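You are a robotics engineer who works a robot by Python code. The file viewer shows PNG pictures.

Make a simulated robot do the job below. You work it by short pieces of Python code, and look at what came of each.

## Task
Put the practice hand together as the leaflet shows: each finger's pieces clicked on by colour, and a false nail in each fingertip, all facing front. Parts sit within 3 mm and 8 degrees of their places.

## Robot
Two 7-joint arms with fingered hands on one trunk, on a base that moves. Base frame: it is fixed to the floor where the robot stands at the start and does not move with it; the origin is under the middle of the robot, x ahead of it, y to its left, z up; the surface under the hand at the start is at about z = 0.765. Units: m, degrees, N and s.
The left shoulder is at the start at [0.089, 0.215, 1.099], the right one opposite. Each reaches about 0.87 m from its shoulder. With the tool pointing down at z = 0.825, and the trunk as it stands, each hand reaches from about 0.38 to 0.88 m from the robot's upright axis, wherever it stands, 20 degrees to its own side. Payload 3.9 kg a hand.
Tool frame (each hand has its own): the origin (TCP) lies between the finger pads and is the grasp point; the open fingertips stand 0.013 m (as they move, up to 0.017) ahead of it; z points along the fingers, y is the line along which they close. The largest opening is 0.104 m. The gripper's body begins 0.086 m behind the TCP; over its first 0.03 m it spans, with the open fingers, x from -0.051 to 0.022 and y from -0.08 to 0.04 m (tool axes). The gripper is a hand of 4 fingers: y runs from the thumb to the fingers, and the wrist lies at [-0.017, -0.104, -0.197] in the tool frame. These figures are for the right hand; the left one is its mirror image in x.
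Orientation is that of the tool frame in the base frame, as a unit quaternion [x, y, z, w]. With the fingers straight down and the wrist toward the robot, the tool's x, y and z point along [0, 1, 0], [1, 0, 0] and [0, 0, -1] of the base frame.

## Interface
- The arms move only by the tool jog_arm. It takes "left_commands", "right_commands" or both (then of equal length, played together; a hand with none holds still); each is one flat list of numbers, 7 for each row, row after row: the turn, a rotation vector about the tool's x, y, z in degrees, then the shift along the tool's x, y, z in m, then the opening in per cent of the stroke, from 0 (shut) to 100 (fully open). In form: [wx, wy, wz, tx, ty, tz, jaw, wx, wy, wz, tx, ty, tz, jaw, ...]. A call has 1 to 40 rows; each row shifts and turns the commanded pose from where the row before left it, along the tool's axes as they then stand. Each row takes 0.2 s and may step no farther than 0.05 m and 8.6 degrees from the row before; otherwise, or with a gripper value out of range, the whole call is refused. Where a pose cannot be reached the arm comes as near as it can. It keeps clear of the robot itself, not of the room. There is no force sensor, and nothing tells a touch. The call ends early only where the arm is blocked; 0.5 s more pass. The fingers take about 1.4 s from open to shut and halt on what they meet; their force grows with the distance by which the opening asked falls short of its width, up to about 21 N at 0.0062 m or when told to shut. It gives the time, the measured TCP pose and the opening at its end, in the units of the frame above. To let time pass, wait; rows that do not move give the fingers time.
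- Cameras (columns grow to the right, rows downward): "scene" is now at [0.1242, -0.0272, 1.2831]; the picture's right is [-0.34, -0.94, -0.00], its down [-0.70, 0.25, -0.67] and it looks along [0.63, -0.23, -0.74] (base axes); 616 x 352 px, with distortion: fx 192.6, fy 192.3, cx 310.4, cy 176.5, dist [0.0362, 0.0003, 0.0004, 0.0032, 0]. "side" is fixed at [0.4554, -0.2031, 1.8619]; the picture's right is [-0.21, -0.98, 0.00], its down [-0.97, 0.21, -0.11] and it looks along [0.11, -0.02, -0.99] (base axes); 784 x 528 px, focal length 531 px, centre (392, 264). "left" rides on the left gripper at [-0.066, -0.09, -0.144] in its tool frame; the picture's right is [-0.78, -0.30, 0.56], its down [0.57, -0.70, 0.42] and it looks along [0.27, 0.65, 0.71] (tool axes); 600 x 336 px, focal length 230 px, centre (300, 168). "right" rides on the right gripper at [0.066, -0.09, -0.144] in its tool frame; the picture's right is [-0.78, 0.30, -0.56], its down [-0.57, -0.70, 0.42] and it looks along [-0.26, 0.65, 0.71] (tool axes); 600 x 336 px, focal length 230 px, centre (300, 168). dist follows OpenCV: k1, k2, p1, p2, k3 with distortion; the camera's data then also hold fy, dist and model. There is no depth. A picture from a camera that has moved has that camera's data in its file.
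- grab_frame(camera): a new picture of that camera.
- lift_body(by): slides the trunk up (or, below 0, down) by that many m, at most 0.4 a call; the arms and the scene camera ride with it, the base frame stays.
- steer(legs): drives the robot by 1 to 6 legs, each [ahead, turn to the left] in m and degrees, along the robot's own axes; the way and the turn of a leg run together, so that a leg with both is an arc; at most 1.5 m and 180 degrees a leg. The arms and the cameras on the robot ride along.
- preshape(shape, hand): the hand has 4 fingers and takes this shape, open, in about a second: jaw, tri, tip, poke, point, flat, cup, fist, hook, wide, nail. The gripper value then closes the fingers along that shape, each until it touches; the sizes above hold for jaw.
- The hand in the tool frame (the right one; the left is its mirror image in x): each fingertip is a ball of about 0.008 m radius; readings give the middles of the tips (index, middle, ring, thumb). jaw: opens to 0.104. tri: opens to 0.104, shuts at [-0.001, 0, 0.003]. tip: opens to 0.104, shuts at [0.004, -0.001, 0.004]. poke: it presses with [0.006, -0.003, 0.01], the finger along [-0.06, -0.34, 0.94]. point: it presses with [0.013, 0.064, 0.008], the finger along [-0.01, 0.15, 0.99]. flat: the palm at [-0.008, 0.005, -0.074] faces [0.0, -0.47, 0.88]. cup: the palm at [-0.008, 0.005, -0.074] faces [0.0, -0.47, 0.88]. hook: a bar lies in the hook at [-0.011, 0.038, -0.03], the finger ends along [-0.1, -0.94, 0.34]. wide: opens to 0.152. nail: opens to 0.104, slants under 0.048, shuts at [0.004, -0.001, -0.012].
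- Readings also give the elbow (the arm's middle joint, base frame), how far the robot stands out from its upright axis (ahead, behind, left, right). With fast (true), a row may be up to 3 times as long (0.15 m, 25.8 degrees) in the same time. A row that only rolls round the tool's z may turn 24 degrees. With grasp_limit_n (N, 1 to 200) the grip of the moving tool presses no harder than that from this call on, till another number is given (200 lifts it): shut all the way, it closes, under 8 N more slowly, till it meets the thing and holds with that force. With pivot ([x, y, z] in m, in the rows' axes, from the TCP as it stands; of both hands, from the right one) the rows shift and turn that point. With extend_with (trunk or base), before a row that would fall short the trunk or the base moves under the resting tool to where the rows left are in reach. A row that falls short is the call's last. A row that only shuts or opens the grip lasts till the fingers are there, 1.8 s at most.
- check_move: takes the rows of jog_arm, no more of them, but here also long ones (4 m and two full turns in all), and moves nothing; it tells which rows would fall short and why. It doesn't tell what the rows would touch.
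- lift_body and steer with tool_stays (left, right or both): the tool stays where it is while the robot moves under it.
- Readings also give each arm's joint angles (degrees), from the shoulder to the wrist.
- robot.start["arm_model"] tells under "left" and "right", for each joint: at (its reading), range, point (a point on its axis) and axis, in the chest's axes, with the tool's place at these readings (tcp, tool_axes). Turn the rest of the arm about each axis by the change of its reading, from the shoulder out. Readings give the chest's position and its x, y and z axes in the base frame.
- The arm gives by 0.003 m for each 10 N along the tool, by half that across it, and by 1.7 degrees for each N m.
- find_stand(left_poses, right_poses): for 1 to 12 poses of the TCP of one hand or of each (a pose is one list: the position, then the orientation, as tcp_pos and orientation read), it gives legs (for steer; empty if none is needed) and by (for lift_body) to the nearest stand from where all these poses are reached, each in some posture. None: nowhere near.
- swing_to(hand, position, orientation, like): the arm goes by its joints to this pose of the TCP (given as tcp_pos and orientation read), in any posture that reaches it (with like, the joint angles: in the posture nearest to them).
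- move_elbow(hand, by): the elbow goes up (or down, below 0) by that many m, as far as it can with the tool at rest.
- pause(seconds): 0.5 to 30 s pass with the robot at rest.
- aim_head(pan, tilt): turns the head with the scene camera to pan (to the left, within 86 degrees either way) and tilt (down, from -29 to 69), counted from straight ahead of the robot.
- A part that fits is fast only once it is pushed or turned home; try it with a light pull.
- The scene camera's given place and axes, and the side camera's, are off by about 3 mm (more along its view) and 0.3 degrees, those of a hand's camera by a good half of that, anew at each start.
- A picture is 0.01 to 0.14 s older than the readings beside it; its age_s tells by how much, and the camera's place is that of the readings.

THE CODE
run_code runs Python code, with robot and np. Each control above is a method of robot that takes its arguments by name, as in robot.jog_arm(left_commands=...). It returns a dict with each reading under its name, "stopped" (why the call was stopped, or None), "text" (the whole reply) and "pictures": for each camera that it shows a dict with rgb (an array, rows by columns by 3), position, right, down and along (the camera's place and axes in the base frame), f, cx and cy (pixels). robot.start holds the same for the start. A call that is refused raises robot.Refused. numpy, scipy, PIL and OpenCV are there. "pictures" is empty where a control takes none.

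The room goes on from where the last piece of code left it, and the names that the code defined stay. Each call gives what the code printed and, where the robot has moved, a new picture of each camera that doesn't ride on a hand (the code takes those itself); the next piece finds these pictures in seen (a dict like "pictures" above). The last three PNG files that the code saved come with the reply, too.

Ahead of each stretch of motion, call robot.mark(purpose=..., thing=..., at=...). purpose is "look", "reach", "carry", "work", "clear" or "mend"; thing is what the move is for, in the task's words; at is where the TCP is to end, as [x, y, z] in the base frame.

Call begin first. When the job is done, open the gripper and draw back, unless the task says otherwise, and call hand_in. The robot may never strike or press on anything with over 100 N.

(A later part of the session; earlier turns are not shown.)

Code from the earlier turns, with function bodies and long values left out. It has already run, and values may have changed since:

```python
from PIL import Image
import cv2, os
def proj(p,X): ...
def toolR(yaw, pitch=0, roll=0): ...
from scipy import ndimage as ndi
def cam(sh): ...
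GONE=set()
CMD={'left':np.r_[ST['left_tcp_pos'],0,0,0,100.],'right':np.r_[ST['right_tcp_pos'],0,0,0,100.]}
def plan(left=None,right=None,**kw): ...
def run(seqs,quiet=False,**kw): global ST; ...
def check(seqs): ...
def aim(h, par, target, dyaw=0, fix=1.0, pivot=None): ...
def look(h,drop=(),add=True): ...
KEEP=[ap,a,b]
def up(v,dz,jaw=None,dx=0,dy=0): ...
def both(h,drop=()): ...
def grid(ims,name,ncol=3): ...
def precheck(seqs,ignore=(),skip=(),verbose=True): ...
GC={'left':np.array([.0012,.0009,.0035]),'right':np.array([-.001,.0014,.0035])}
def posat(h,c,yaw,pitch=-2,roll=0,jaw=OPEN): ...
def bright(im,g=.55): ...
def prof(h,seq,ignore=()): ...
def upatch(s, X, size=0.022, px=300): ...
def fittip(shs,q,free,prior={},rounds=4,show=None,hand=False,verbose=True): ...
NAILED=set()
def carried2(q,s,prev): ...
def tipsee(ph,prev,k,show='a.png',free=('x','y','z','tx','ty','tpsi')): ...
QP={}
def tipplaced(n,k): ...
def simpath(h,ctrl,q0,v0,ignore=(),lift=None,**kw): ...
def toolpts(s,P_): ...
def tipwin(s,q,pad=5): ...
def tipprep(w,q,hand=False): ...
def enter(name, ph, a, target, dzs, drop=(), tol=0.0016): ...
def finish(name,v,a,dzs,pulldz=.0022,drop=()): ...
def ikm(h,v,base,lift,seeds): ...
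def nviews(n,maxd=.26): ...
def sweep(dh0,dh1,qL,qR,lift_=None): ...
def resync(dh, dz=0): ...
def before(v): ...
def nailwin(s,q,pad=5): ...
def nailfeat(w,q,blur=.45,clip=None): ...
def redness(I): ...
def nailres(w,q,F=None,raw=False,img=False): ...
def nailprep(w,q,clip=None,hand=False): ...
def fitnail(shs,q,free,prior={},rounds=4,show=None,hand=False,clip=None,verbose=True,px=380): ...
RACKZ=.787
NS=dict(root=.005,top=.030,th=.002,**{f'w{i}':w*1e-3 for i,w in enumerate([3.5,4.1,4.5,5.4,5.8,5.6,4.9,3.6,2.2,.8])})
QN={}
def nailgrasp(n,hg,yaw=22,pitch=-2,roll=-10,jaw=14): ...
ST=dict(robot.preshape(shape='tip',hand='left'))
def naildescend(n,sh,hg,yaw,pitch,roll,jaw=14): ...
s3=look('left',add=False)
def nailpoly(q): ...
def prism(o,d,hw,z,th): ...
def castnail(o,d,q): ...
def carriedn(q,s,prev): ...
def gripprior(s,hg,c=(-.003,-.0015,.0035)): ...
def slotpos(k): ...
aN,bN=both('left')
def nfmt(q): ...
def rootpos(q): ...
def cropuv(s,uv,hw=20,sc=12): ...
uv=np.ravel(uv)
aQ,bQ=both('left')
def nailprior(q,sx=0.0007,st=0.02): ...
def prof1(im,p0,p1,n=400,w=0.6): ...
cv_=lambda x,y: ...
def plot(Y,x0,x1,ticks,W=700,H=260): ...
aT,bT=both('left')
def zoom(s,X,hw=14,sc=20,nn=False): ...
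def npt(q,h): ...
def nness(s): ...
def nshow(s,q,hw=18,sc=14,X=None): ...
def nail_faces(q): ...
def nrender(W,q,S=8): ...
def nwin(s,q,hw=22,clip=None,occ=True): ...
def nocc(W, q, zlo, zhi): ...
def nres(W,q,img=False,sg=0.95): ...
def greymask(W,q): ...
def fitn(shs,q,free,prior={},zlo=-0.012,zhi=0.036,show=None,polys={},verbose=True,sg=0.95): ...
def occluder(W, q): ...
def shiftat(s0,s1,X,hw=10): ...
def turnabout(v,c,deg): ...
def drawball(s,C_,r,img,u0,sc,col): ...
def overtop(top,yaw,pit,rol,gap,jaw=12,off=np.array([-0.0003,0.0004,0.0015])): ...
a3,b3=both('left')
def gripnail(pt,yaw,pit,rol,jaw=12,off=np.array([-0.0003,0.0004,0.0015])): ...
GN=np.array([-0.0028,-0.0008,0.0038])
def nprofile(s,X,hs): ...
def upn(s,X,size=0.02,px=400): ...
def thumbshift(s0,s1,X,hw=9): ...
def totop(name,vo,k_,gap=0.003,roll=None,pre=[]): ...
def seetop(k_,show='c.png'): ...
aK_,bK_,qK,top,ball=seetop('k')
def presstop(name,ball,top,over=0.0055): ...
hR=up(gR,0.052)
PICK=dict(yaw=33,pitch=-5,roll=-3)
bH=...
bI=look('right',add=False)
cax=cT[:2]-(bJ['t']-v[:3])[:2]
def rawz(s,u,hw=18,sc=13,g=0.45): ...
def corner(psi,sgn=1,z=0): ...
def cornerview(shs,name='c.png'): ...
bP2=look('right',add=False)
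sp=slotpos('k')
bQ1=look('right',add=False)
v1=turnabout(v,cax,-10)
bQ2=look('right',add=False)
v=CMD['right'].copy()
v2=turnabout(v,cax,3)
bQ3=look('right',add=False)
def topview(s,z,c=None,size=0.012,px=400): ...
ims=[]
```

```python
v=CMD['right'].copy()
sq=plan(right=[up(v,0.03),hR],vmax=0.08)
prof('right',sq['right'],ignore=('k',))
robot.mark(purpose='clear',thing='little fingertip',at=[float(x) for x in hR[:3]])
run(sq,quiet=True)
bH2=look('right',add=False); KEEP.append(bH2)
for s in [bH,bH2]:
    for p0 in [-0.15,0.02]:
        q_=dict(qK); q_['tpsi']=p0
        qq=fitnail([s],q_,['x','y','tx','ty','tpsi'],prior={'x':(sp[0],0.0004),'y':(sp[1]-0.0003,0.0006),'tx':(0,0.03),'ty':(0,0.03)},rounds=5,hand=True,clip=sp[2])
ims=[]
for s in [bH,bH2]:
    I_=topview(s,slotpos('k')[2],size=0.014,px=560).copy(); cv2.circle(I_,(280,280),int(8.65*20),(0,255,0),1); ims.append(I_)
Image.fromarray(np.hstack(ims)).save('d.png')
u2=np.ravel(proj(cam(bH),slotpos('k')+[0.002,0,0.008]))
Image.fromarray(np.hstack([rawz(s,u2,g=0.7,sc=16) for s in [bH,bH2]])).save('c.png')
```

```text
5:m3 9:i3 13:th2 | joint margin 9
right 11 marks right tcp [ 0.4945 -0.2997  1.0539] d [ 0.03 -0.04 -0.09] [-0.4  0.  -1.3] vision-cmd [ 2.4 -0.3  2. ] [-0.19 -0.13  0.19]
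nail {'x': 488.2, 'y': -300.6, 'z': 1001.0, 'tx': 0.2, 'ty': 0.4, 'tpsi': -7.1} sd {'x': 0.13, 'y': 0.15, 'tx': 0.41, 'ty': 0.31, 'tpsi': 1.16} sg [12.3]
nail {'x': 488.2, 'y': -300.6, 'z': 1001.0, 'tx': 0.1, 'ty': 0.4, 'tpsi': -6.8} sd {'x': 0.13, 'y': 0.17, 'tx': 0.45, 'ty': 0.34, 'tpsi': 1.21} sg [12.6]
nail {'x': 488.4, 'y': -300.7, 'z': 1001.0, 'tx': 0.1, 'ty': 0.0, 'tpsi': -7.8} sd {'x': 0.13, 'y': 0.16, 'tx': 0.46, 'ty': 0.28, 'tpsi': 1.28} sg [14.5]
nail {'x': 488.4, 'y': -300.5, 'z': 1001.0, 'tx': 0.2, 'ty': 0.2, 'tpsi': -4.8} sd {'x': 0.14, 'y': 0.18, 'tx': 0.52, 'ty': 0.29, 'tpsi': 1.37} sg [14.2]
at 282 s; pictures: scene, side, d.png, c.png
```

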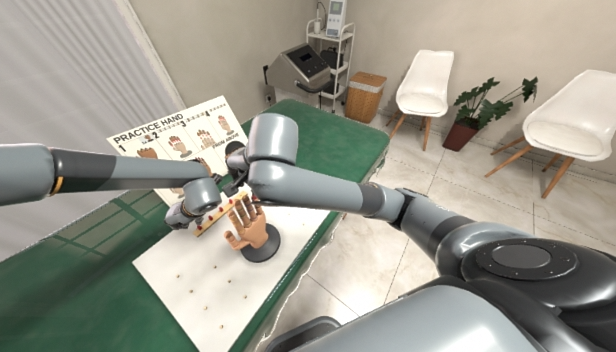

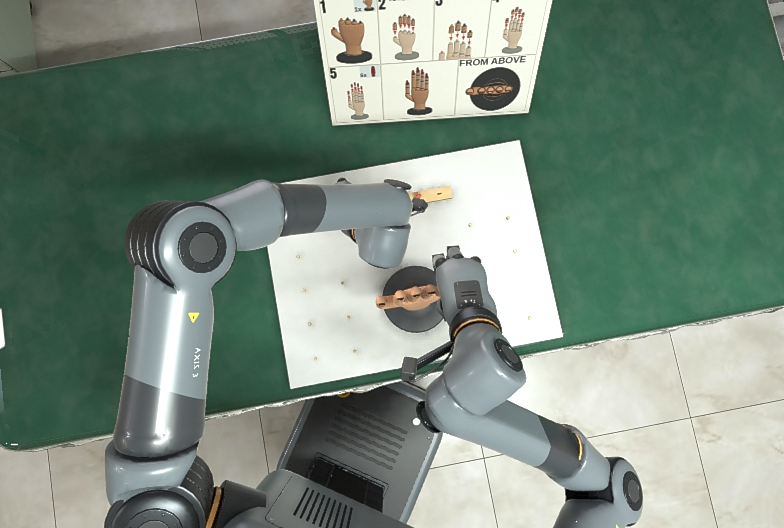

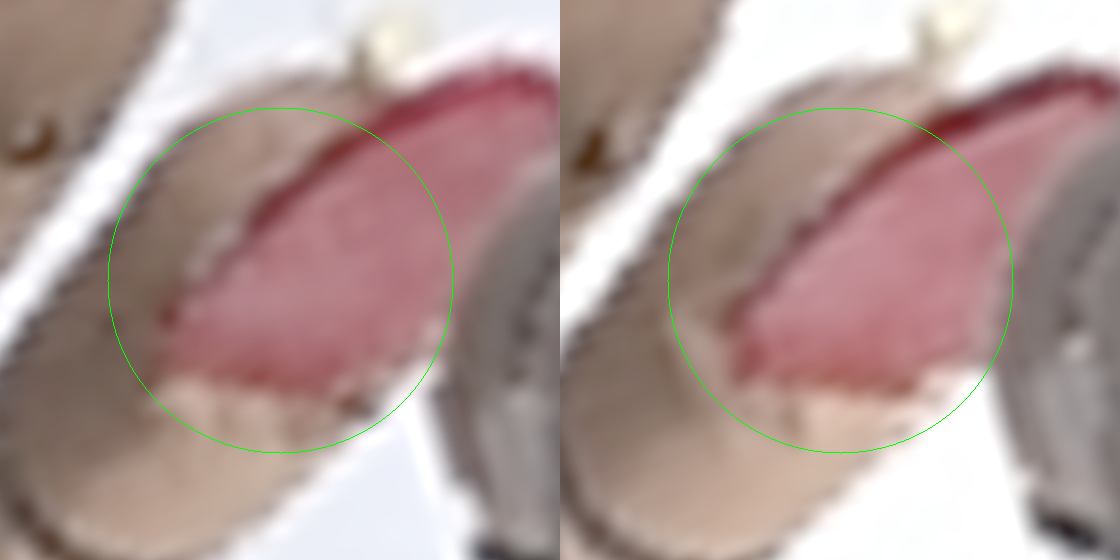

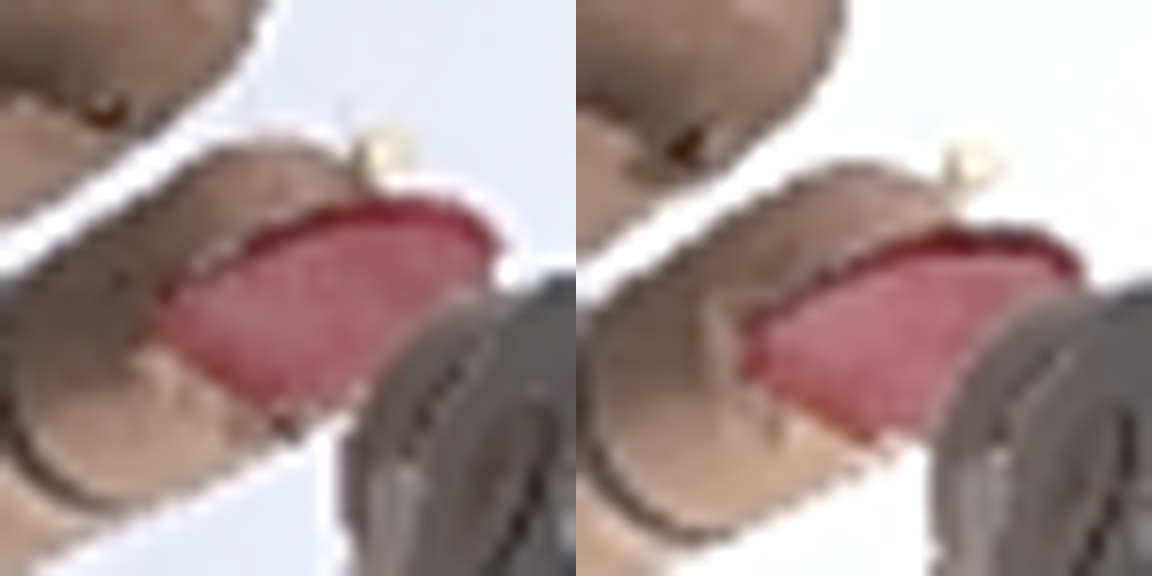

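```python
def slotedge(s,k_,chan='G',half=0.0033,c=None):
    q=QP[k_]; z=slotpos(k_)[2]; im=np.array(s['p']['rgb']).astype(float)
    I_={'G':im[...,1],'N':nness(s),'L':im.mean(2),'RG':im[...,0]-im[...,1]}[chan]
    x0=q['x']-q['u0']-q['ts']; y0=q['y']
    ys=np.linspace(-half,half,15); xs=np.linspace(-0.0016,0.0016,33)
    YY,XX=np.meshgrid(ys,xs,indexing='ij')
    def cost(p,ret=False):
        P_=np.stack([x0+p[0]+XX-np.tan(p[1])*YY,y0+YY,np.full_like(XX,z)],-1).reshape(-1,3); U=proj(cam(s),P_)
        V=ndi.map_coordinates(I_,[U[:,1],U[:,0]],order=3).reshape(XX.shape)
        return V
    best=None
    for dx in np.arange(-0.001,0.00151,0.0001):
        for a in np.radians(np.arange(-16,10.1,0.5)):
            V=cost((dx,a)); g=(V[:,20]-V[:,12]).mean()
            g=abs(g)
            if best is None or g>best[0]: best=(g,dx,a)
    return round(best[1]*1e3,1),round(np.degrees(best[2]),1),round(best[0])
# faster: prefilter once
def slotedge(s,k_,chan='G',half=0.0036):
    q=QP[k_]; z=slotpos(k_)[2]; im=np.array(s['p']['rgb']).astype(float)
    I_={'G':im[...,1],'N':nness(s),'L':im.mean(2),'RG':im[...,0]-im[...,1]}[chan]
    I_=ndi.spline_filter(ndi.gaussian_filter(I_,0.5),3); x0=q['x']-q['u0']-q['ts']; y0=q['y']
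    dx=np.arange(-0.001,0.00151,0.00005); an=np.radians(np.arange(-18,12.1,0.25)); ys=np.linspace(-half,half,21)
    D,A,Y=np.meshgrid(dx,an,ys,indexing='ij'); out=0
    for sg,o in [(1,0.0006),(-1,-0.0006)]:
        U=proj(cam(s),np.stack([x0+D+o-np.tan(A)*Y,y0+Y,np.full_like(Y,z)],-1).reshape(-1,3))
        out=out+sg*ndi.map_coordinates(I_,[U[:,1],U[:,0]],order=3,prefilter=False).reshape(D.shape)
    g=np.abs(out.mean(2)); i,j=np.unravel_index(g.argmax(),g.shape)
    return round(dx[i]*1e3,1),round(float(np.degrees(an[j])),1),round(float(g.max()))
for nm_,s in [('bH',bH),('bI',bI),('bP2',bP2),('bQ3',bQ3),('bH2',bH2)]:
    print(nm_,[slotedge(s,'k',c) for c in ['G','N','RG']])
for k_ in 'rygb': print(k_,[slotedge(s,k_,'G') for s in [bH,bH2,bP2]])
```

```text
bH [(np.float64(0.0), -16.2, 41), (np.float64(0.5), -2.0, 26), (np.float64(0.4), -1.8, 15)]
bI [(np.float64(-0.3), -18.0, 23), (np.float64(0.1), -0.8, 16), (np.float64(0.1), -3.0, 9)]
bP2 [(np.float64(-1.0), -18.0, 20), (np.float64(0.4), 6.0, 20), (np.float64(0.4), 5.5, 13)]
bQ3 [(np.float64(0.3), -0.8, 21), (np.float64(0.3), 0.0, 15), (np.float64(0.2), 1.0, 9)]
bH2 [(np.float64(0.3), -6.2, 60), (np.float64(0.7), 0.2, 31), (np.float64(0.5), -3.2, 16)]
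r [(np.float64(0.6), -1.5, 65), (np.float64(0.5), 0.0, 67), (np.float64(0.6), -0.8, 80)]
y [(np.float64(0.7), -0.5, 64), (np.float64(0.8), -2.5, 73), (np.float64(1.0), -1.8, 90)]
g [(np.float64(0.5), 0.0, 57), (np.float64(0.4), -1.8, 70), (np.float64(0.6), -0.8, 91)]
b [(np.float64(0.5), -4.0, 34), (np.float64(0.4), -3.2, 38), (np.float64(0.7), -0.5, 37)]
at 282 s; pictures: none, as the robot has not moved
```

```python
QP['k']['tpsi']=np.radians(-5); QP['k']['x']=0.4928; QP['k']['y']=-0.3012
OBS=np.array([0.4474,-0.422,1.0003,37.6346,-20,0,31])
def nailtarget(n_,a):
    q=fitnail([a],dict(QN[n_]),['x','y'],prior={k:(QN[n_][k],0.0005) for k in 'xy'},clip=RACKZ,rounds=3,hand=True)
    g=posat('left',np.array([q['x'],q['y'],q['z']+HG]),PICK['yaw'],pitch=PICK['pitch'],roll=PICK['roll'],jaw=14)
    g[:3]-=a['t']-CMD['left'][:3]
    return q,g
HG=0.0245
aH2=look('left',add=False)
q,g0=nailtarget('n0',aH2); print(g0,CMD['left'])
sqR=plan(right=[np.array([0.48,-0.35,1.068,5,-7,0,31]),np.array([0.45,-0.415,1.04,28,-16,0,31]),OBS])['right']
sqL=plan(left=[up(g0,0.016),g0],vmax=0.03)['left']
n=max(len(sqR),len(sqL)); L_=[CMD['left'].copy()]*(n-len(sqL))+list(sqL); R_=list(sqR)+[sqR[-1]]*(n-len(sqR))
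sq={'left':L_,'right':R_}; r_=precheck(sq,ignore=('n0',))
robot.mark(purpose='reach',thing='false nail for the ring finger',at=[float(x) for x in g0[:3]])
run(sq)
a_,b_=both('left'); bO1=b_
q=fitnail([a_],dict(q),['x','y'],prior={k:(q[k],0.0005) for k in 'xy'},clip=RACKZ,rounds=3,hand=True,show='c.png')
d=npt(q,HG)-a_['t']-a_['R']@GC['left']; print('nail - grip centre',np.round(d*1e3,1))
X=slotpos('k')+[0.002,0,0.003]
Image.fromarray(np.vstack([np.hstack([zoom(s,X,hw=12,sc=16) for s in [bT,bQ,b3,bO1]]),np.hstack([np.array(upatch(s,X,size=0.014,px=384)) for s in [bT,bQ,b3,bO1]])])).save('d.png')
```

```text
left 5 marks left tcp [ 0.6981 -0.1782  0.8454] d [ 0.03 -0.02 -0.  ] [-0.2 -0.3  1. ] vision-cmd [-0.9 -0.6  1.3] [-0.22  0.02 -0.14]
nail {'x': 700.2, 'y': -180.0, 'z': 786.9, 'tx': 0.0, 'ty': -0.4, 'tpsi': -1.3} sd {'x': 0.08, 'y': 0.14} sg [7.9]
[ 0.6998 -0.1766  0.8138 33.     -5.     -3.     14.    ] [ 0.699  -0.1776  0.8441 33.     -5.     -3.     14.    ]
rows 30 clear {'left': (np.float64(0.0282), 'th2', 29), 'right': (np.float64(0.0153), 'th2', 0)} arms (np.float64(0.042), 'wrist', 0) ikerr {'left': np.float64(0.0), 'right': np.float64(0.0002)} {'left': [93.0, 39.0, -125.0, 84.0, -109.0, 69.0, -37.0], 'right': [13.0, 42.0, -8.0, 125.0, 84.0, -72.0, -33.0]}
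t 284.8 chest [0.1119, -0.04, 1.2251]
left cmd [0.6998, -0.1766, 0.8138, 33.0, -5.0, -3.0, 14.0] meas-cmd mm [2.4 0.3 0.4] deg [-0.15 -0.08 -0.07] w 0.0139 q [93.3, 39.4, -125.3, 83.8, -109.7, 69.0, -36.5]
   tips [[-0.008, 0.0143, 0.0032], [0.0105, -0.003, -0.0457], [0.0298, -0.0074, -0.0542], [-0.0003, -0.0155, 0.0031]]
right cmd [0.4474, -0.422, 1.0003, 37.6346, -20.0, 0.0, 31.0] meas-cmd mm [ 2.9 -1.1  2.2] deg [-0.31  0.11 -0.07] w 0.0317 q [13.6, 42.7, -8.8, 124.4, 83.8, -71.7, -32.0]
   tips [[0.0089, 0.0229, 0.0037], [-0.0118, 0.0238, 0.0047], [-0.0301, -0.007, -0.0539], [0.0002, -0.0231, 0.0024]]
left 4 marks left tcp [ 0.6994 -0.1768  0.8137] d [ 0.   -0.06  0.03] [-0.7  0.   0.2] vision-cmd [-0.4 -0.1 -0.1] [-0.01  0.07 -0.13]
right 14 marks right tcp [ 0.4499 -0.4222  1.002 ] d [-0.02  0.02  0.03] [ 0.3 -1.2 -0.7] vision-cmd [ 2.5 -0.2  1.7] [-0.33  0.14 -0.1 ]
nail {'x': 700.3, 'y': -179.9, 'z': 786.9, 'tx': 0.0, 'ty': -0.4, 'tpsi': -1.3} sd {'x': 0.05, 'y': 0.09} sg [8.4]
nail - grip centre [-0.5 -0.4  1.4]
at 285 s; pictures: scene, side, c.png, d.png
```

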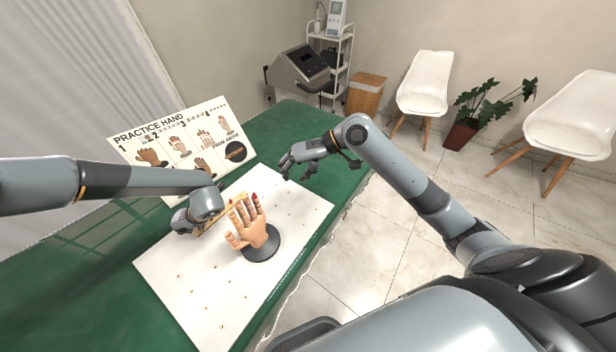

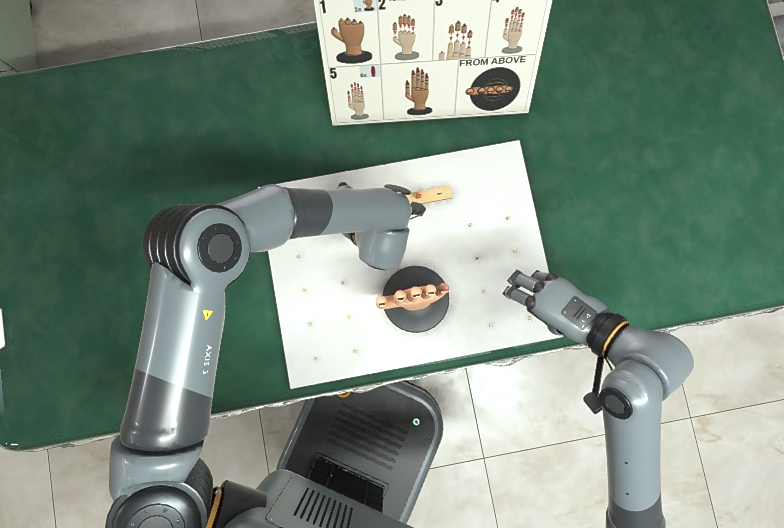

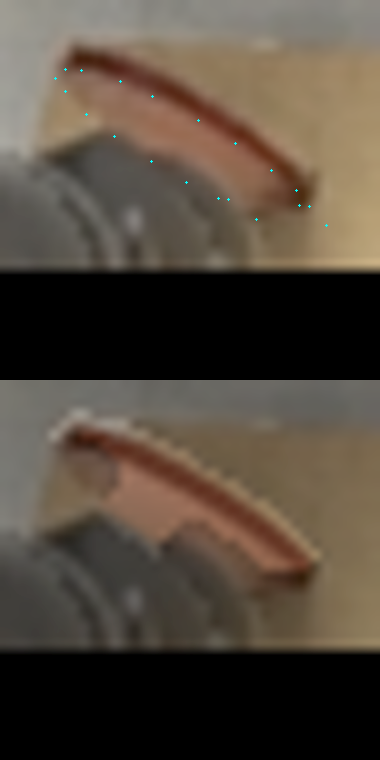

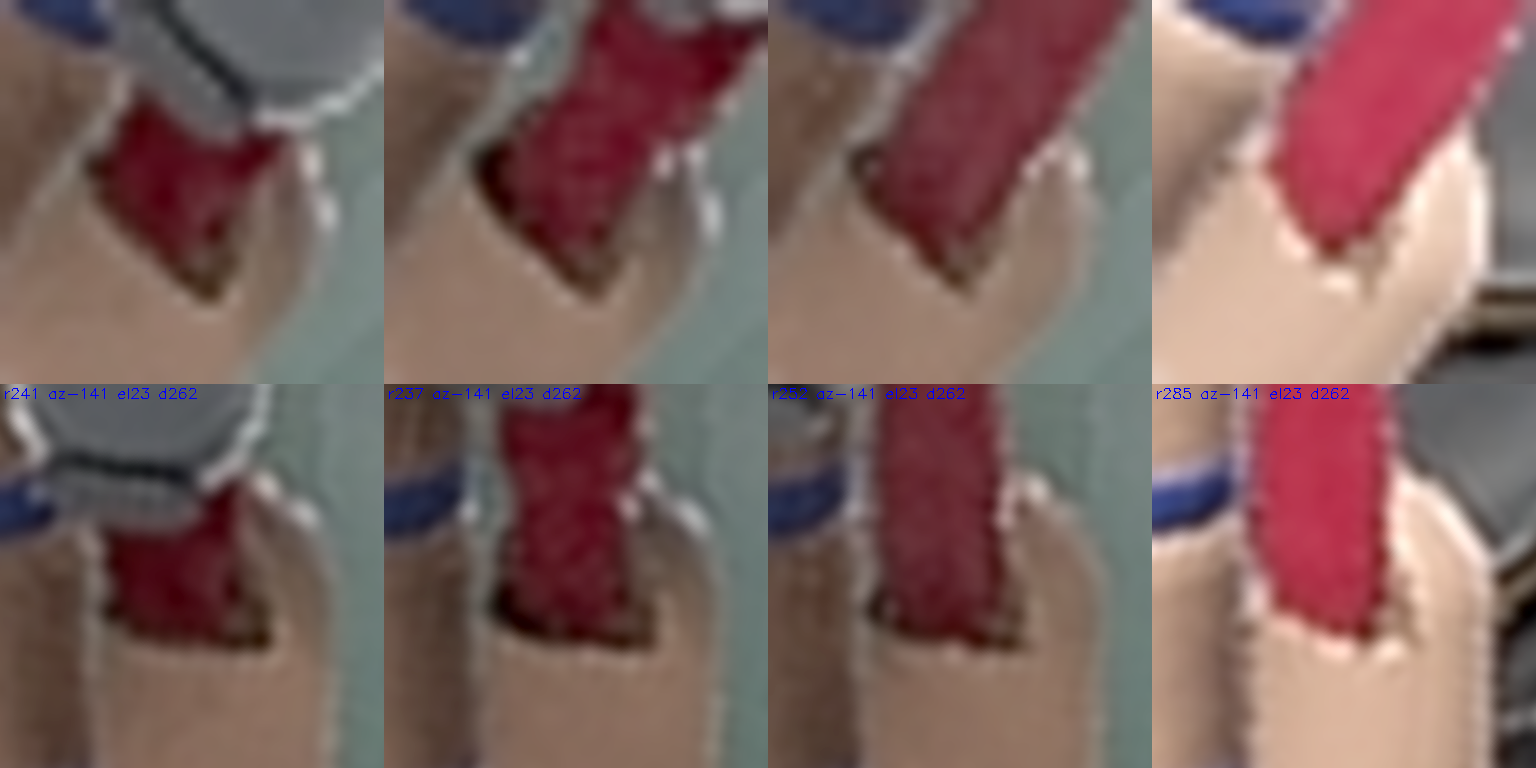

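```python
def picknail(n_,q,d,name):
    v=up(CMD['left'],d[2]-0.0003,dx=d[0],dy=d[1])
    run({'left':[v,up(v,0,jaw=0)]},grasp_limit_n=6,quiet=True)
    ac=look('left',add=False); print('closed',ST['left_fingertips'][::3])
    GONE.add(n_); v=CMD['left'].copy()
    robot.mark(purpose='carry',thing=name,at=[float(v[0]),float(v[1]),float(v[2]+0.024)])
    run({'left':[up(v,z) for z in [.003,.008,.016,.024]]},quiet=True)
    a,b=both('left'); print('lifted',ST['left_fingertips'][::3])
    qc=carriedn(dict(q,tpsi=q['tpsi']-0.05),a,ac)
    gp=a['t']+a['R']@GN
    qf=fitnail([a],qc,['x','y','z','tx','ty','tpsi'],prior={'x':(qc['x'],0.0015),'y':(qc['y'],0.001),'z':(qc['z'],0.001),'tx':(qc['tx'],0.03),'ty':(qc['ty'],0.06)},rounds=5,hand=True,show='c.png')
    print('carried',nfmt(qc),'grip point offset',np.round((npt(qf,HG)-gp)*1e3,1))
    qf['tcp']=a['t'].copy()
    return a,b,qf
aB,bB,pB=picknail('n0',q,d,'false nail for the ring finger')
Image.fromarray(np.hstack([cropuv(s,uv) for s in [s3,aN,aB]])).save('d.png')
```

```text
left 4 marks left tcp [ 0.6989 -0.1775  0.8151] d [-0.06 -0.1   0.03] [-1.2  1.  -0.1] vision-cmd [-0.4 -0.5  0.2] [-0.12 -0.01 -0.15]
closed [[-0.0071, 0.0054, 0.0043], [0.0012, -0.0071, 0.0029]]
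left 4 marks left tcp [ 0.6988 -0.1777  0.8392] d [ 0.03 -0.    0.11] [-0.3  1.   0.8] vision-cmd [-0.5 -0.7  0.2] [-0.38 -0.03 -0.08]
right 14 marks right tcp [ 0.4491 -0.4221  1.0017] d [0.03 0.05 0.  ] [-0.1 -1.1 -0.9] vision-cmd [ 1.7 -0.1  1.4] [-0.29  0.08 -0.08]
lifted [[-0.0074, 0.0058, 0.0037], [0.0006, -0.0052, 0.0016]]
nail {'x': 700.5, 'y': -179.9, 'z': 811.2, 'tx': -0.4, 'ty': -0.4, 'tpsi': -2.7} sd {'x': 0.1, 'y': 0.17, 'z': 0.32, 'tx': 0.82, 'ty': 0.52, 'tpsi': 1.11} sg [7.0]
carried {'x': 700.2, 'y': -180.2, 'z': 810.9, 'tx': -0.3, 'ty': -0.4, 'tpsi': -4.1} grip point offset [0.2 0.7 0.3]
at 287 s; pictures: scene, side, c.png, d.png
```

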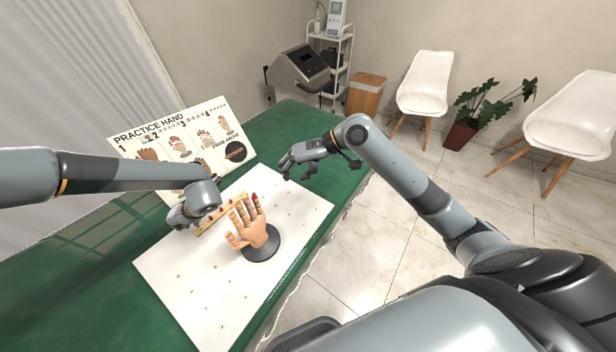

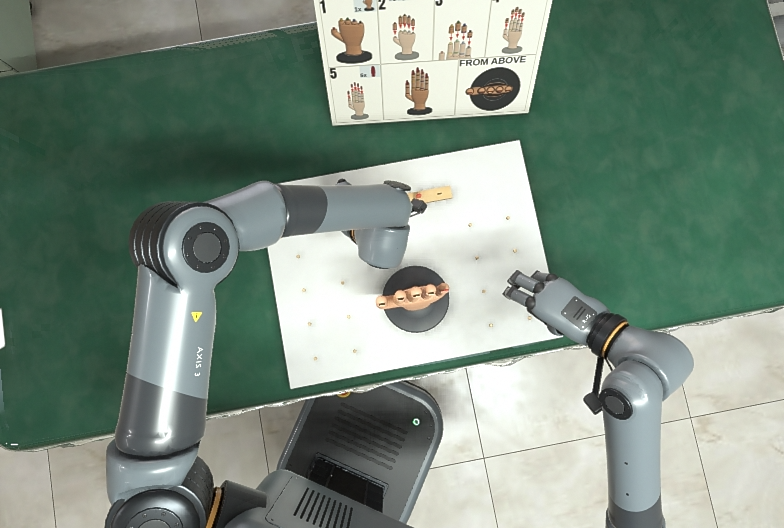

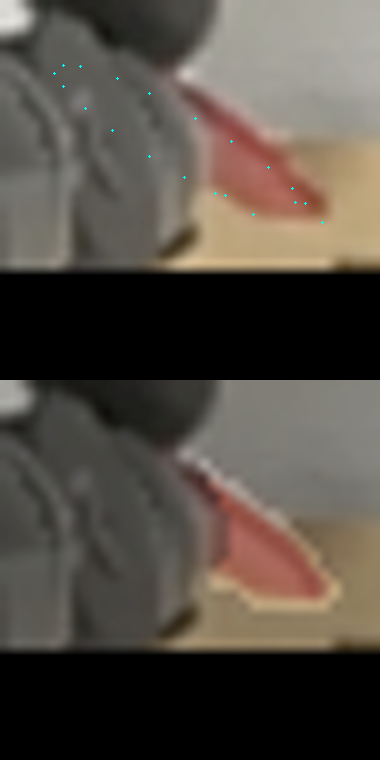

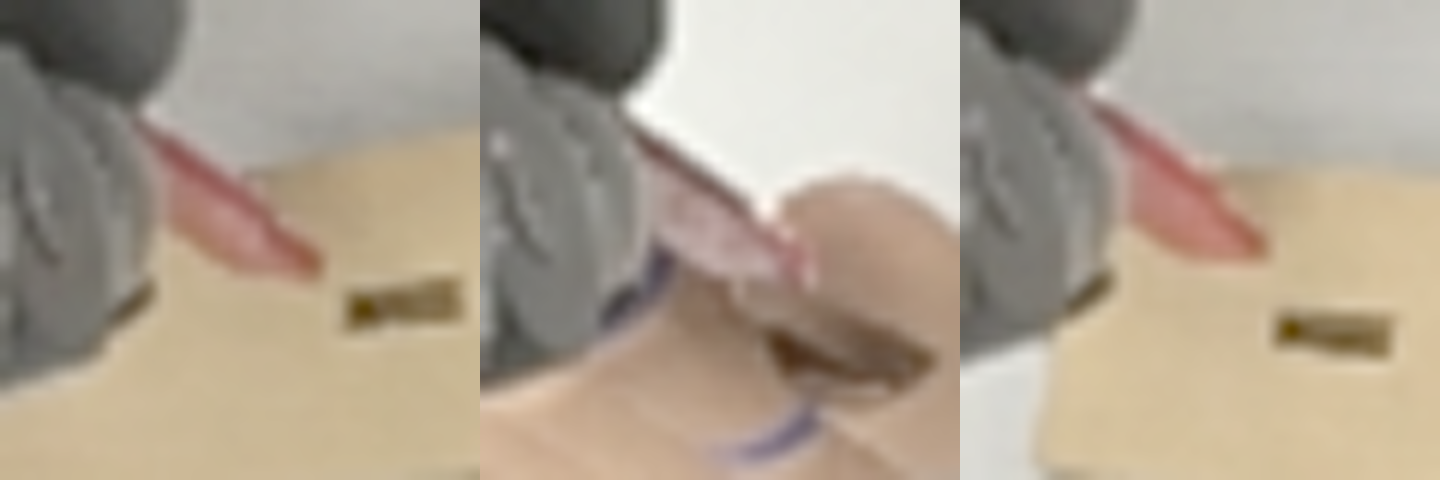

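```python
def planhover(pn_,k_,fix=0.7,ctrl_mid=None,dx=-0.002,gap=0.0045):
    sp=slotpos(k_)
    dyaw=np.degrees(QP[k_]['tpsi']-pn_['tpsi'])
    vh=aim('left',pn_,sp+[dx,0,0.0052+gap],dyaw=dyaw,fix=fix)
    c0=CMD['left'].copy()
    def mk(x,y,z,f): return np.array([x,y,z,*(c0[3:6]+(vh[3:6]-c0[3:6])*f),0])
    ctrl=ctrl_mid(mk,c0,vh) if ctrl_mid else [up(c0,0.08),mk(c0[0]-0.02,c0[1]*0.8+vh[1]*0.2,1.06,0.3),mk(0.58,c0[1]*0.3+vh[1]*0.7,1.13,0.7),mk(vh[0]-0.003,vh[1],1.13,1),up(vh,0.03,dx=-0.003),vh]
    sq=plan(left=ctrl)
    prof('left',list(sq['left'])+[up(vh,-0.011,dx=0.002)]); r=precheck(sq)
    # clearance of the nail's root
    g=aB['R'].T@(rootpos(pn_)-pn_['tcp']) if False else pn_['Rh'].T@(rootpos(pn_)-pn_['tcp'])
    ob=[]
    for w in sq['left']:
        P_=w[:3]+toolR(*w[3:6])@g; dd=[]
        for kk in 'rygbk':
            s_=slotpos(kk); topz=s_[2]+(0.027 if kk in NAILED else QP[kk]['dl'])
            if kk==k_: continue
            h_=max(0,np.hypot(P_[0]-QP[kk]['x'],P_[1]-QP[kk]['y'])-0.010); dd.append(np.hypot(h_,max(0,P_[2]-topz)))
        ob.append(round(min(dd)*1e3))
    print('root clear',ob); print('root path end',[np.round((w[:3]+toolR(*w[3:6])@g-sp)*1e3,1).tolist() for w in sq['left'][-4:]])
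    return sq,vh,r
pB['Rh']=aB['R']
sq,vh,r_=planhover(pB,'b'); print(vh); print(check(sq))
```

```text
34:wrist 35:wrist 42:wrist 54:wrist 78:wrist 100:i1 120:i1 117:th1 101:th1 84:th2 72:th2 63:i3 33:i3 17:i3 12:i3 5:i3 | joint margin 15
rows 45 clear {'left': (np.float64(0.0124), 'i3', 44)} arms (np.float64(0.085), 'cam', 44) ikerr {'left': np.float64(0.0002)} {'left': [125.0, 33.0, -108.0, 101.0, -79.0, 95.0, -30.0]}
root clear [197, 196, 195, 192, 187, 179, 162, 137, 107, 78, 54, 41, 16, 14, 14]
root path end [[0.9, 2.5, 63.0], [-3.7, 0.9, 30.8], [-2.1, 0.9, 10.6], [-1.5, 0.9, 4.3]]
[ 0.4856 -0.2743  1.063  33.0349 -4.9313 -2.6195  0.    ]
['every row is in reach']
None
at 287 s; pictures: scene, side
```

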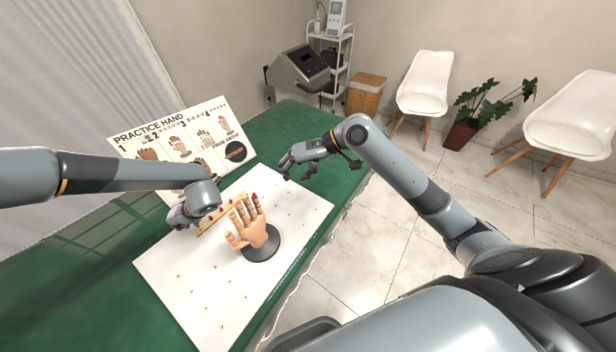

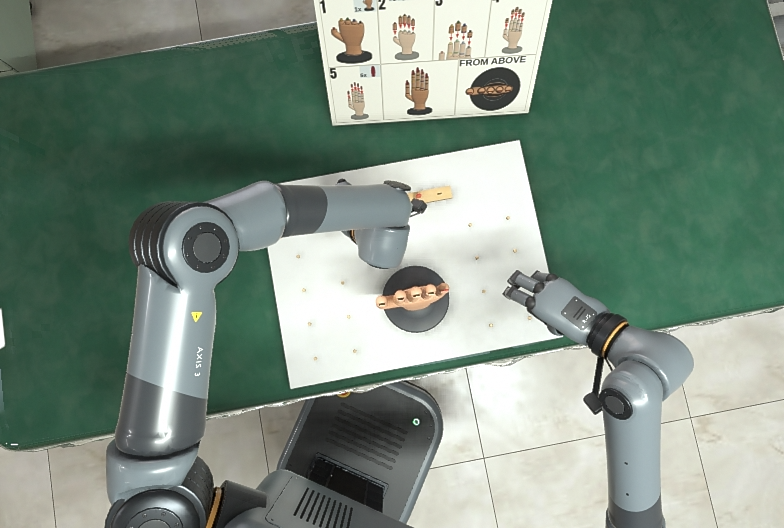

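```python
def seenail(pn_,prev,k_,show='c.png',patch_='d.png'):
    a,b=both('left'); sp=slotpos(k_)
    qc=carriedn(pn_,a,prev); print('carried',nfmt(qc),'root-slot',np.round((rootpos(qc)-sp)*1e3,1),ST['left_fingertips'][::3])
    qf=fitn([a,b],qc,['x','y','z','tx','ty','tpsi'],prior={'_pt':(0.021,npt(qc,0.021),[0.0005,0.0007,0.0008]),'tpsi':(qc['tpsi'],0.035)},show=show)
    print('fit root-slot',np.round((rootpos(qf)-sp)*1e3,1))
    for s in [a,b]:
        t_=fittip([s],dict(QP[k_]),['x','y','z'],prior={k:(QP[k_][k],0.0005) for k in 'xyz'},rounds=3,hand=True,verbose=False)
        print('  tip seen off by',np.round([(t_[c]-QP[k_][c])*1e3 for c in 'xyz'],1))
    grid([upatch(s,sp+[0,0,0.004],size=0.018,px=550) for s in [a,b]],patch_,2)
    for q_ in (qc,qf): q_['tcp']=a['t'].copy(); q_['Rh']=a['R']
    return a,b,qc,qf
robot.mark(purpose='carry',thing='false nail for the ring finger',at=[float(x) for x in vh[:3]])
run(sq)
aB1,bB1,qc,qf=seenail(pB,aB,'b')
Image.fromarray(np.hstack([cropuv(s,uv) for s in [aB,aB1]]+[cv2.resize(np.array(upatch(s,slotpos('k')+[0.002,0,0.008],size=0.02,px=480)),(480,480)) for s in [aB1,bB1]])).save('e.png')
```

```text
t 290.7 chest [0.1112, -0.0393, 1.224]
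left cmd [0.4856, -0.2743, 1.063, 33.0349, -4.9313, -2.6195, 0.0] meas-cmd mm [0.4 0.8 0.3] deg [-0.1   0.26 -0.08] w 0.0002 q [125.1, 33.4, -107.9, 101.4, -78.4, 95.3, -30.5]
   tips [[-0.0074, 0.0058, 0.0037], [0.0113, -0.0023, -0.0569], [0.0298, -0.0051, -0.0641], [-0.0005, -0.0061, 0.003]]
left 11 marks left tcp [ 0.485  -0.2737  1.0639] d [-0.01 -0.06  0.1 ] [-0.1  0.7  0.7] vision-cmd [-0.6  0.6  1. ] [-0.12  0.35 -0.18]
right 14 marks right tcp [ 0.4491 -0.4224  1.0015] d [0.02 0.02 0.03] [-0.  -1.  -0.9] vision-cmd [ 1.7 -0.4  1.2] [-0.27  0.1  -0.08]
carried {'x': 486.3, 'y': -275.7, 'z': 1036.0, 'tx': 0.1, 'ty': 0.3, 'tpsi': -2.8} root-slot [-2.3  1.4  5.2] [[-0.0074, 0.0058, 0.0037], [-0.0005, -0.0061, 0.003]]
nail {'x': 487.6, 'y': -274.7, 'z': 1034.9, 'tx': 3.8, 'ty': -1.8, 'tpsi': -2.4} root [ 487.8 -274.3 1029.7] sd {'x': 0.21, 'y': 0.23, 'z': 0.22, 'tx': 1.02, 'ty': 0.78, 'tpsi': 0.97} rms [1.14, 1.43]
fit root-slot [-0.9  2.7  4.1]
  tip seen off by [-0.2  0.1  0.2]
  tip seen off by [-0.1 -0.1 -0.3]
at 291 s; pictures: scene, side, c.png, d.png, e.png
```

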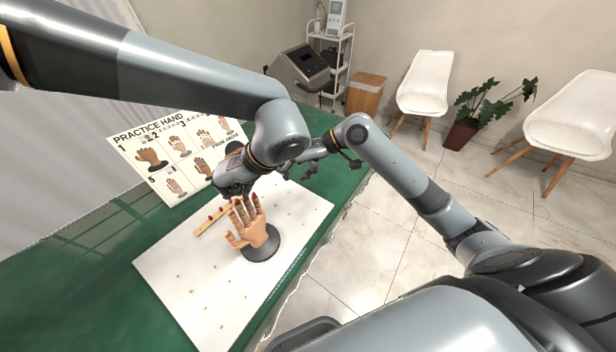

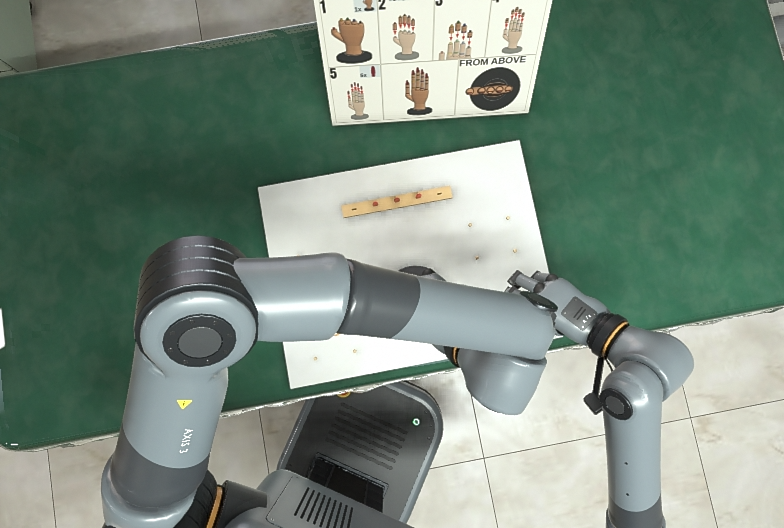

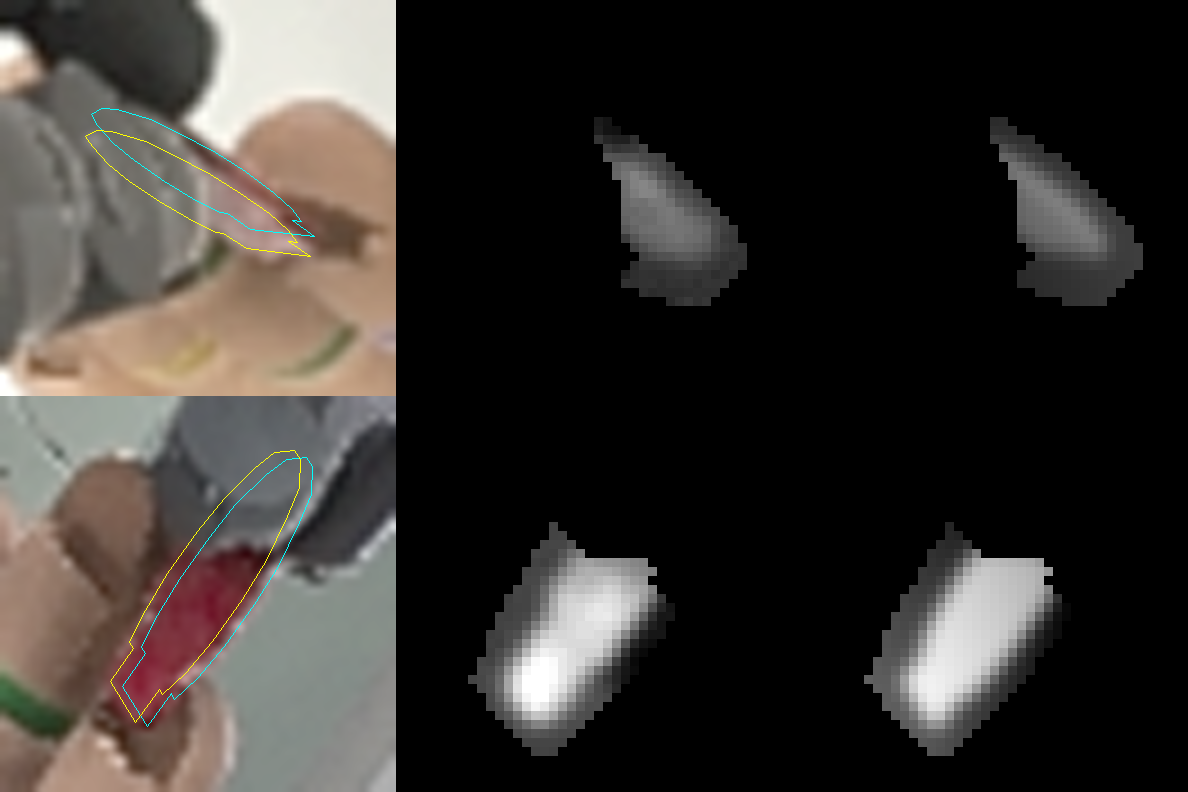

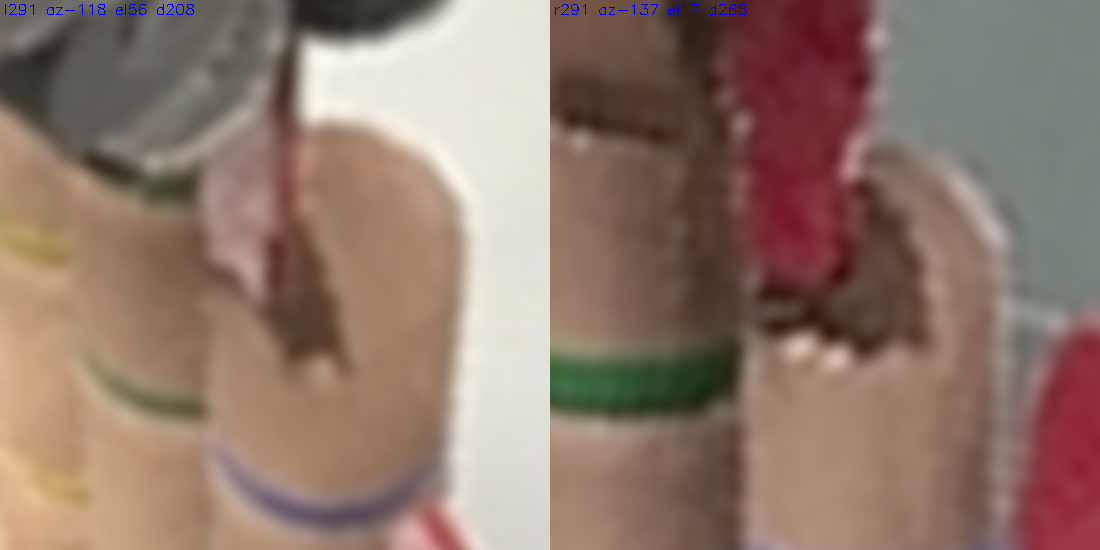

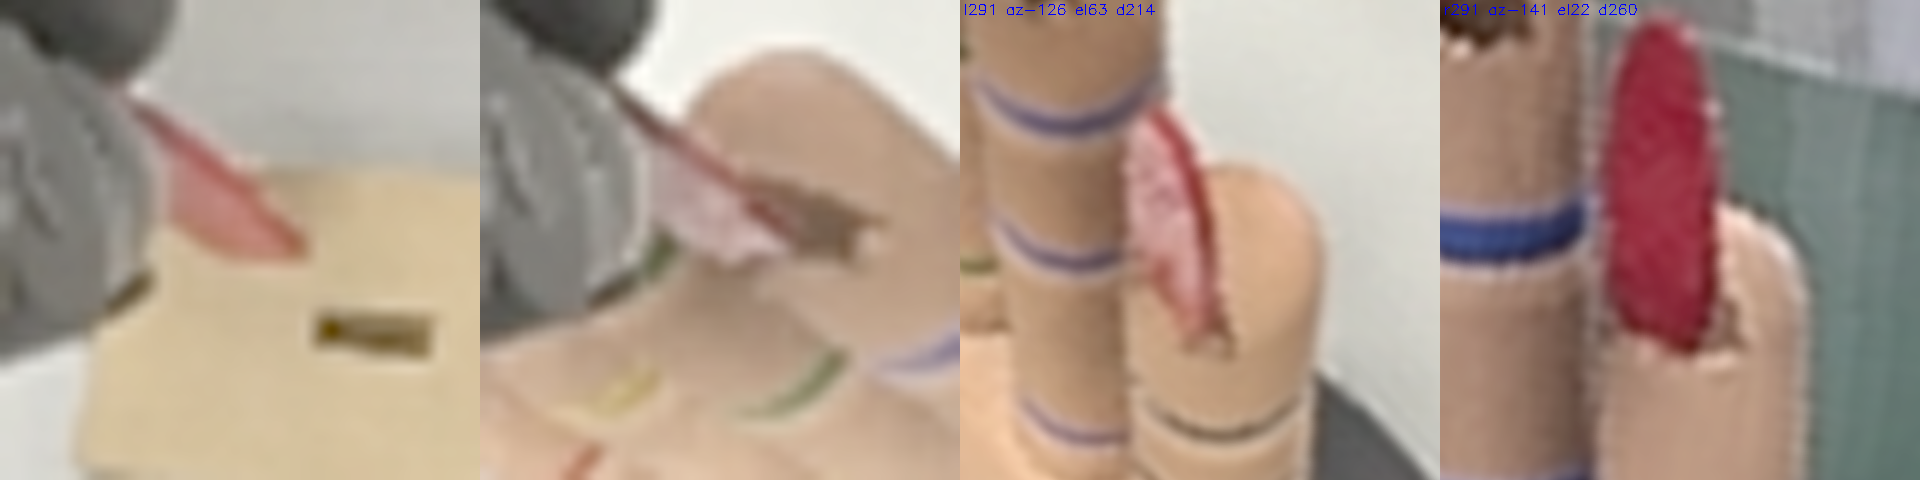

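```python
for n_ in QN: QN[n_].update(NS)
for q_ in (pB,qc,qf): q_.update(NS)
for shs in [[aB1],[bB1],[aB1,bB1]]:
    t_=fittip(shs,dict(QP['k']),['x','y','z','tpsi'],prior={k:(QP['k'][k],0.0004) for k in 'xyz'},rounds=5,hand=True)
qq=fitnail([aB1,bB1],dict(qK),['x','y','z','tx','ty','tpsi'],rounds=5,hand=True,clip=slotpos('k')[2],show='e.png')
v=up(CMD['left'],-0.003,dx=0.0019,dy=-0.0012)
robot.mark(purpose='carry',thing='false nail for the ring finger',at=[float(x) for x in v[:3]])
run({'left':[up(v,0.0015,dx=-0.0005),v]},quiet=True)
aB2,bB2,qc,qf=seenail(pB,aB,'b')
```

```text
tip {'x': 492.7, 'y': -300.9, 'z': 984.7, 'tx': 0.0, 'ty': 0.0, 'tpsi': -8.3, 'r': 8.6, 'H': 29.0, 'hd': 0.0, 'dl': 10.0, 'u0': 3.2, 'ts': 2.8, 'ws': 9.8, 'hr': 3.8} sd {'x': 0.06, 'y': 0.07, 'z': 0.16, 'tpsi': 0.71} sg [np.float64(7.8)]
tip {'x': 492.8, 'y': -301.2, 'z': 984.4, 'tx': 0.0, 'ty': 0.0, 'tpsi': -9.1, 'r': 8.6, 'H': 29.0, 'hd': 0.0, 'dl': 10.0, 'u0': 3.2, 'ts': 2.8, 'ws': 9.8, 'hr': 3.8} sd {'x': 0.11, 'y': 0.1, 'z': 0.08, 'tpsi': 1.19} sg [np.float64(12.1)]
tip {'x': 492.9, 'y': -300.9, 'z': 984.2, 'tx': 0.0, 'ty': 0.0, 'tpsi': -8.8, 'r': 8.6, 'H': 29.0, 'hd': 0.0, 'dl': 10.0, 'u0': 3.2, 'ts': 2.8, 'ws': 9.8, 'hr': 3.8} sd {'x': 0.05, 'y': 0.05, 'z': 0.06, 'tpsi': 0.64} sg [np.float64(8.5), np.float64(12.3)]
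nail {'x': 487.9, 'y': -300.7, 'z': 1000.9, 'tx': -1.1, 'ty': 0.4, 'tpsi': -4.5} sd {'x': 0.15, 'y': 0.15, 'z': 0.18, 'tx': 0.49, 'ty': 0.39, 'tpsi': 0.68} sg [14.9, 10.8]
left 11 marks left tcp [ 0.4868 -0.2751  1.0609] d [ 0.02 -0.06  0.04] [-0.1  0.6  0.8] vision-cmd [-0.7  0.3  0.9] [-0.11  0.36 -0.18]
right 14 marks right tcp [ 0.4492 -0.4222  1.0016] d [0.02 0.03 0.02] [ 0.1 -1.1 -0.8] vision-cmd [ 1.8 -0.2  1.3] [-0.27  0.1  -0.09]
carried {'x': 488.1, 'y': -277.1, 'z': 1032.9, 'tx': 0.1, 'ty': 0.3, 'tpsi': -2.8} root-slot [-0.5 -0.   2.2] [[-0.0074, 0.0058, 0.0037], [-0.0005, -0.0061, 0.003]]
nail {'x': 488.7, 'y': -276.7, 'z': 1033.2, 'tx': 0.1, 'ty': 0.1, 'tpsi': -4.1} root [ 488.7 -276.7 1028. ] sd {'x': 0.19, 'y': 0.22, 'z': 0.22, 'tx': 1.12, 'ty': 0.91, 'tpsi': 0.96} rms [0.98, 1.21]
fit root-slot [0.1 0.4 2.4]
  tip seen off by [-0.   0.4 -0.2]
  tip seen off by [ 0.1 -0.  -0.2]
at 292 s; pictures: scene, side, e.png, c.png, d.png
```

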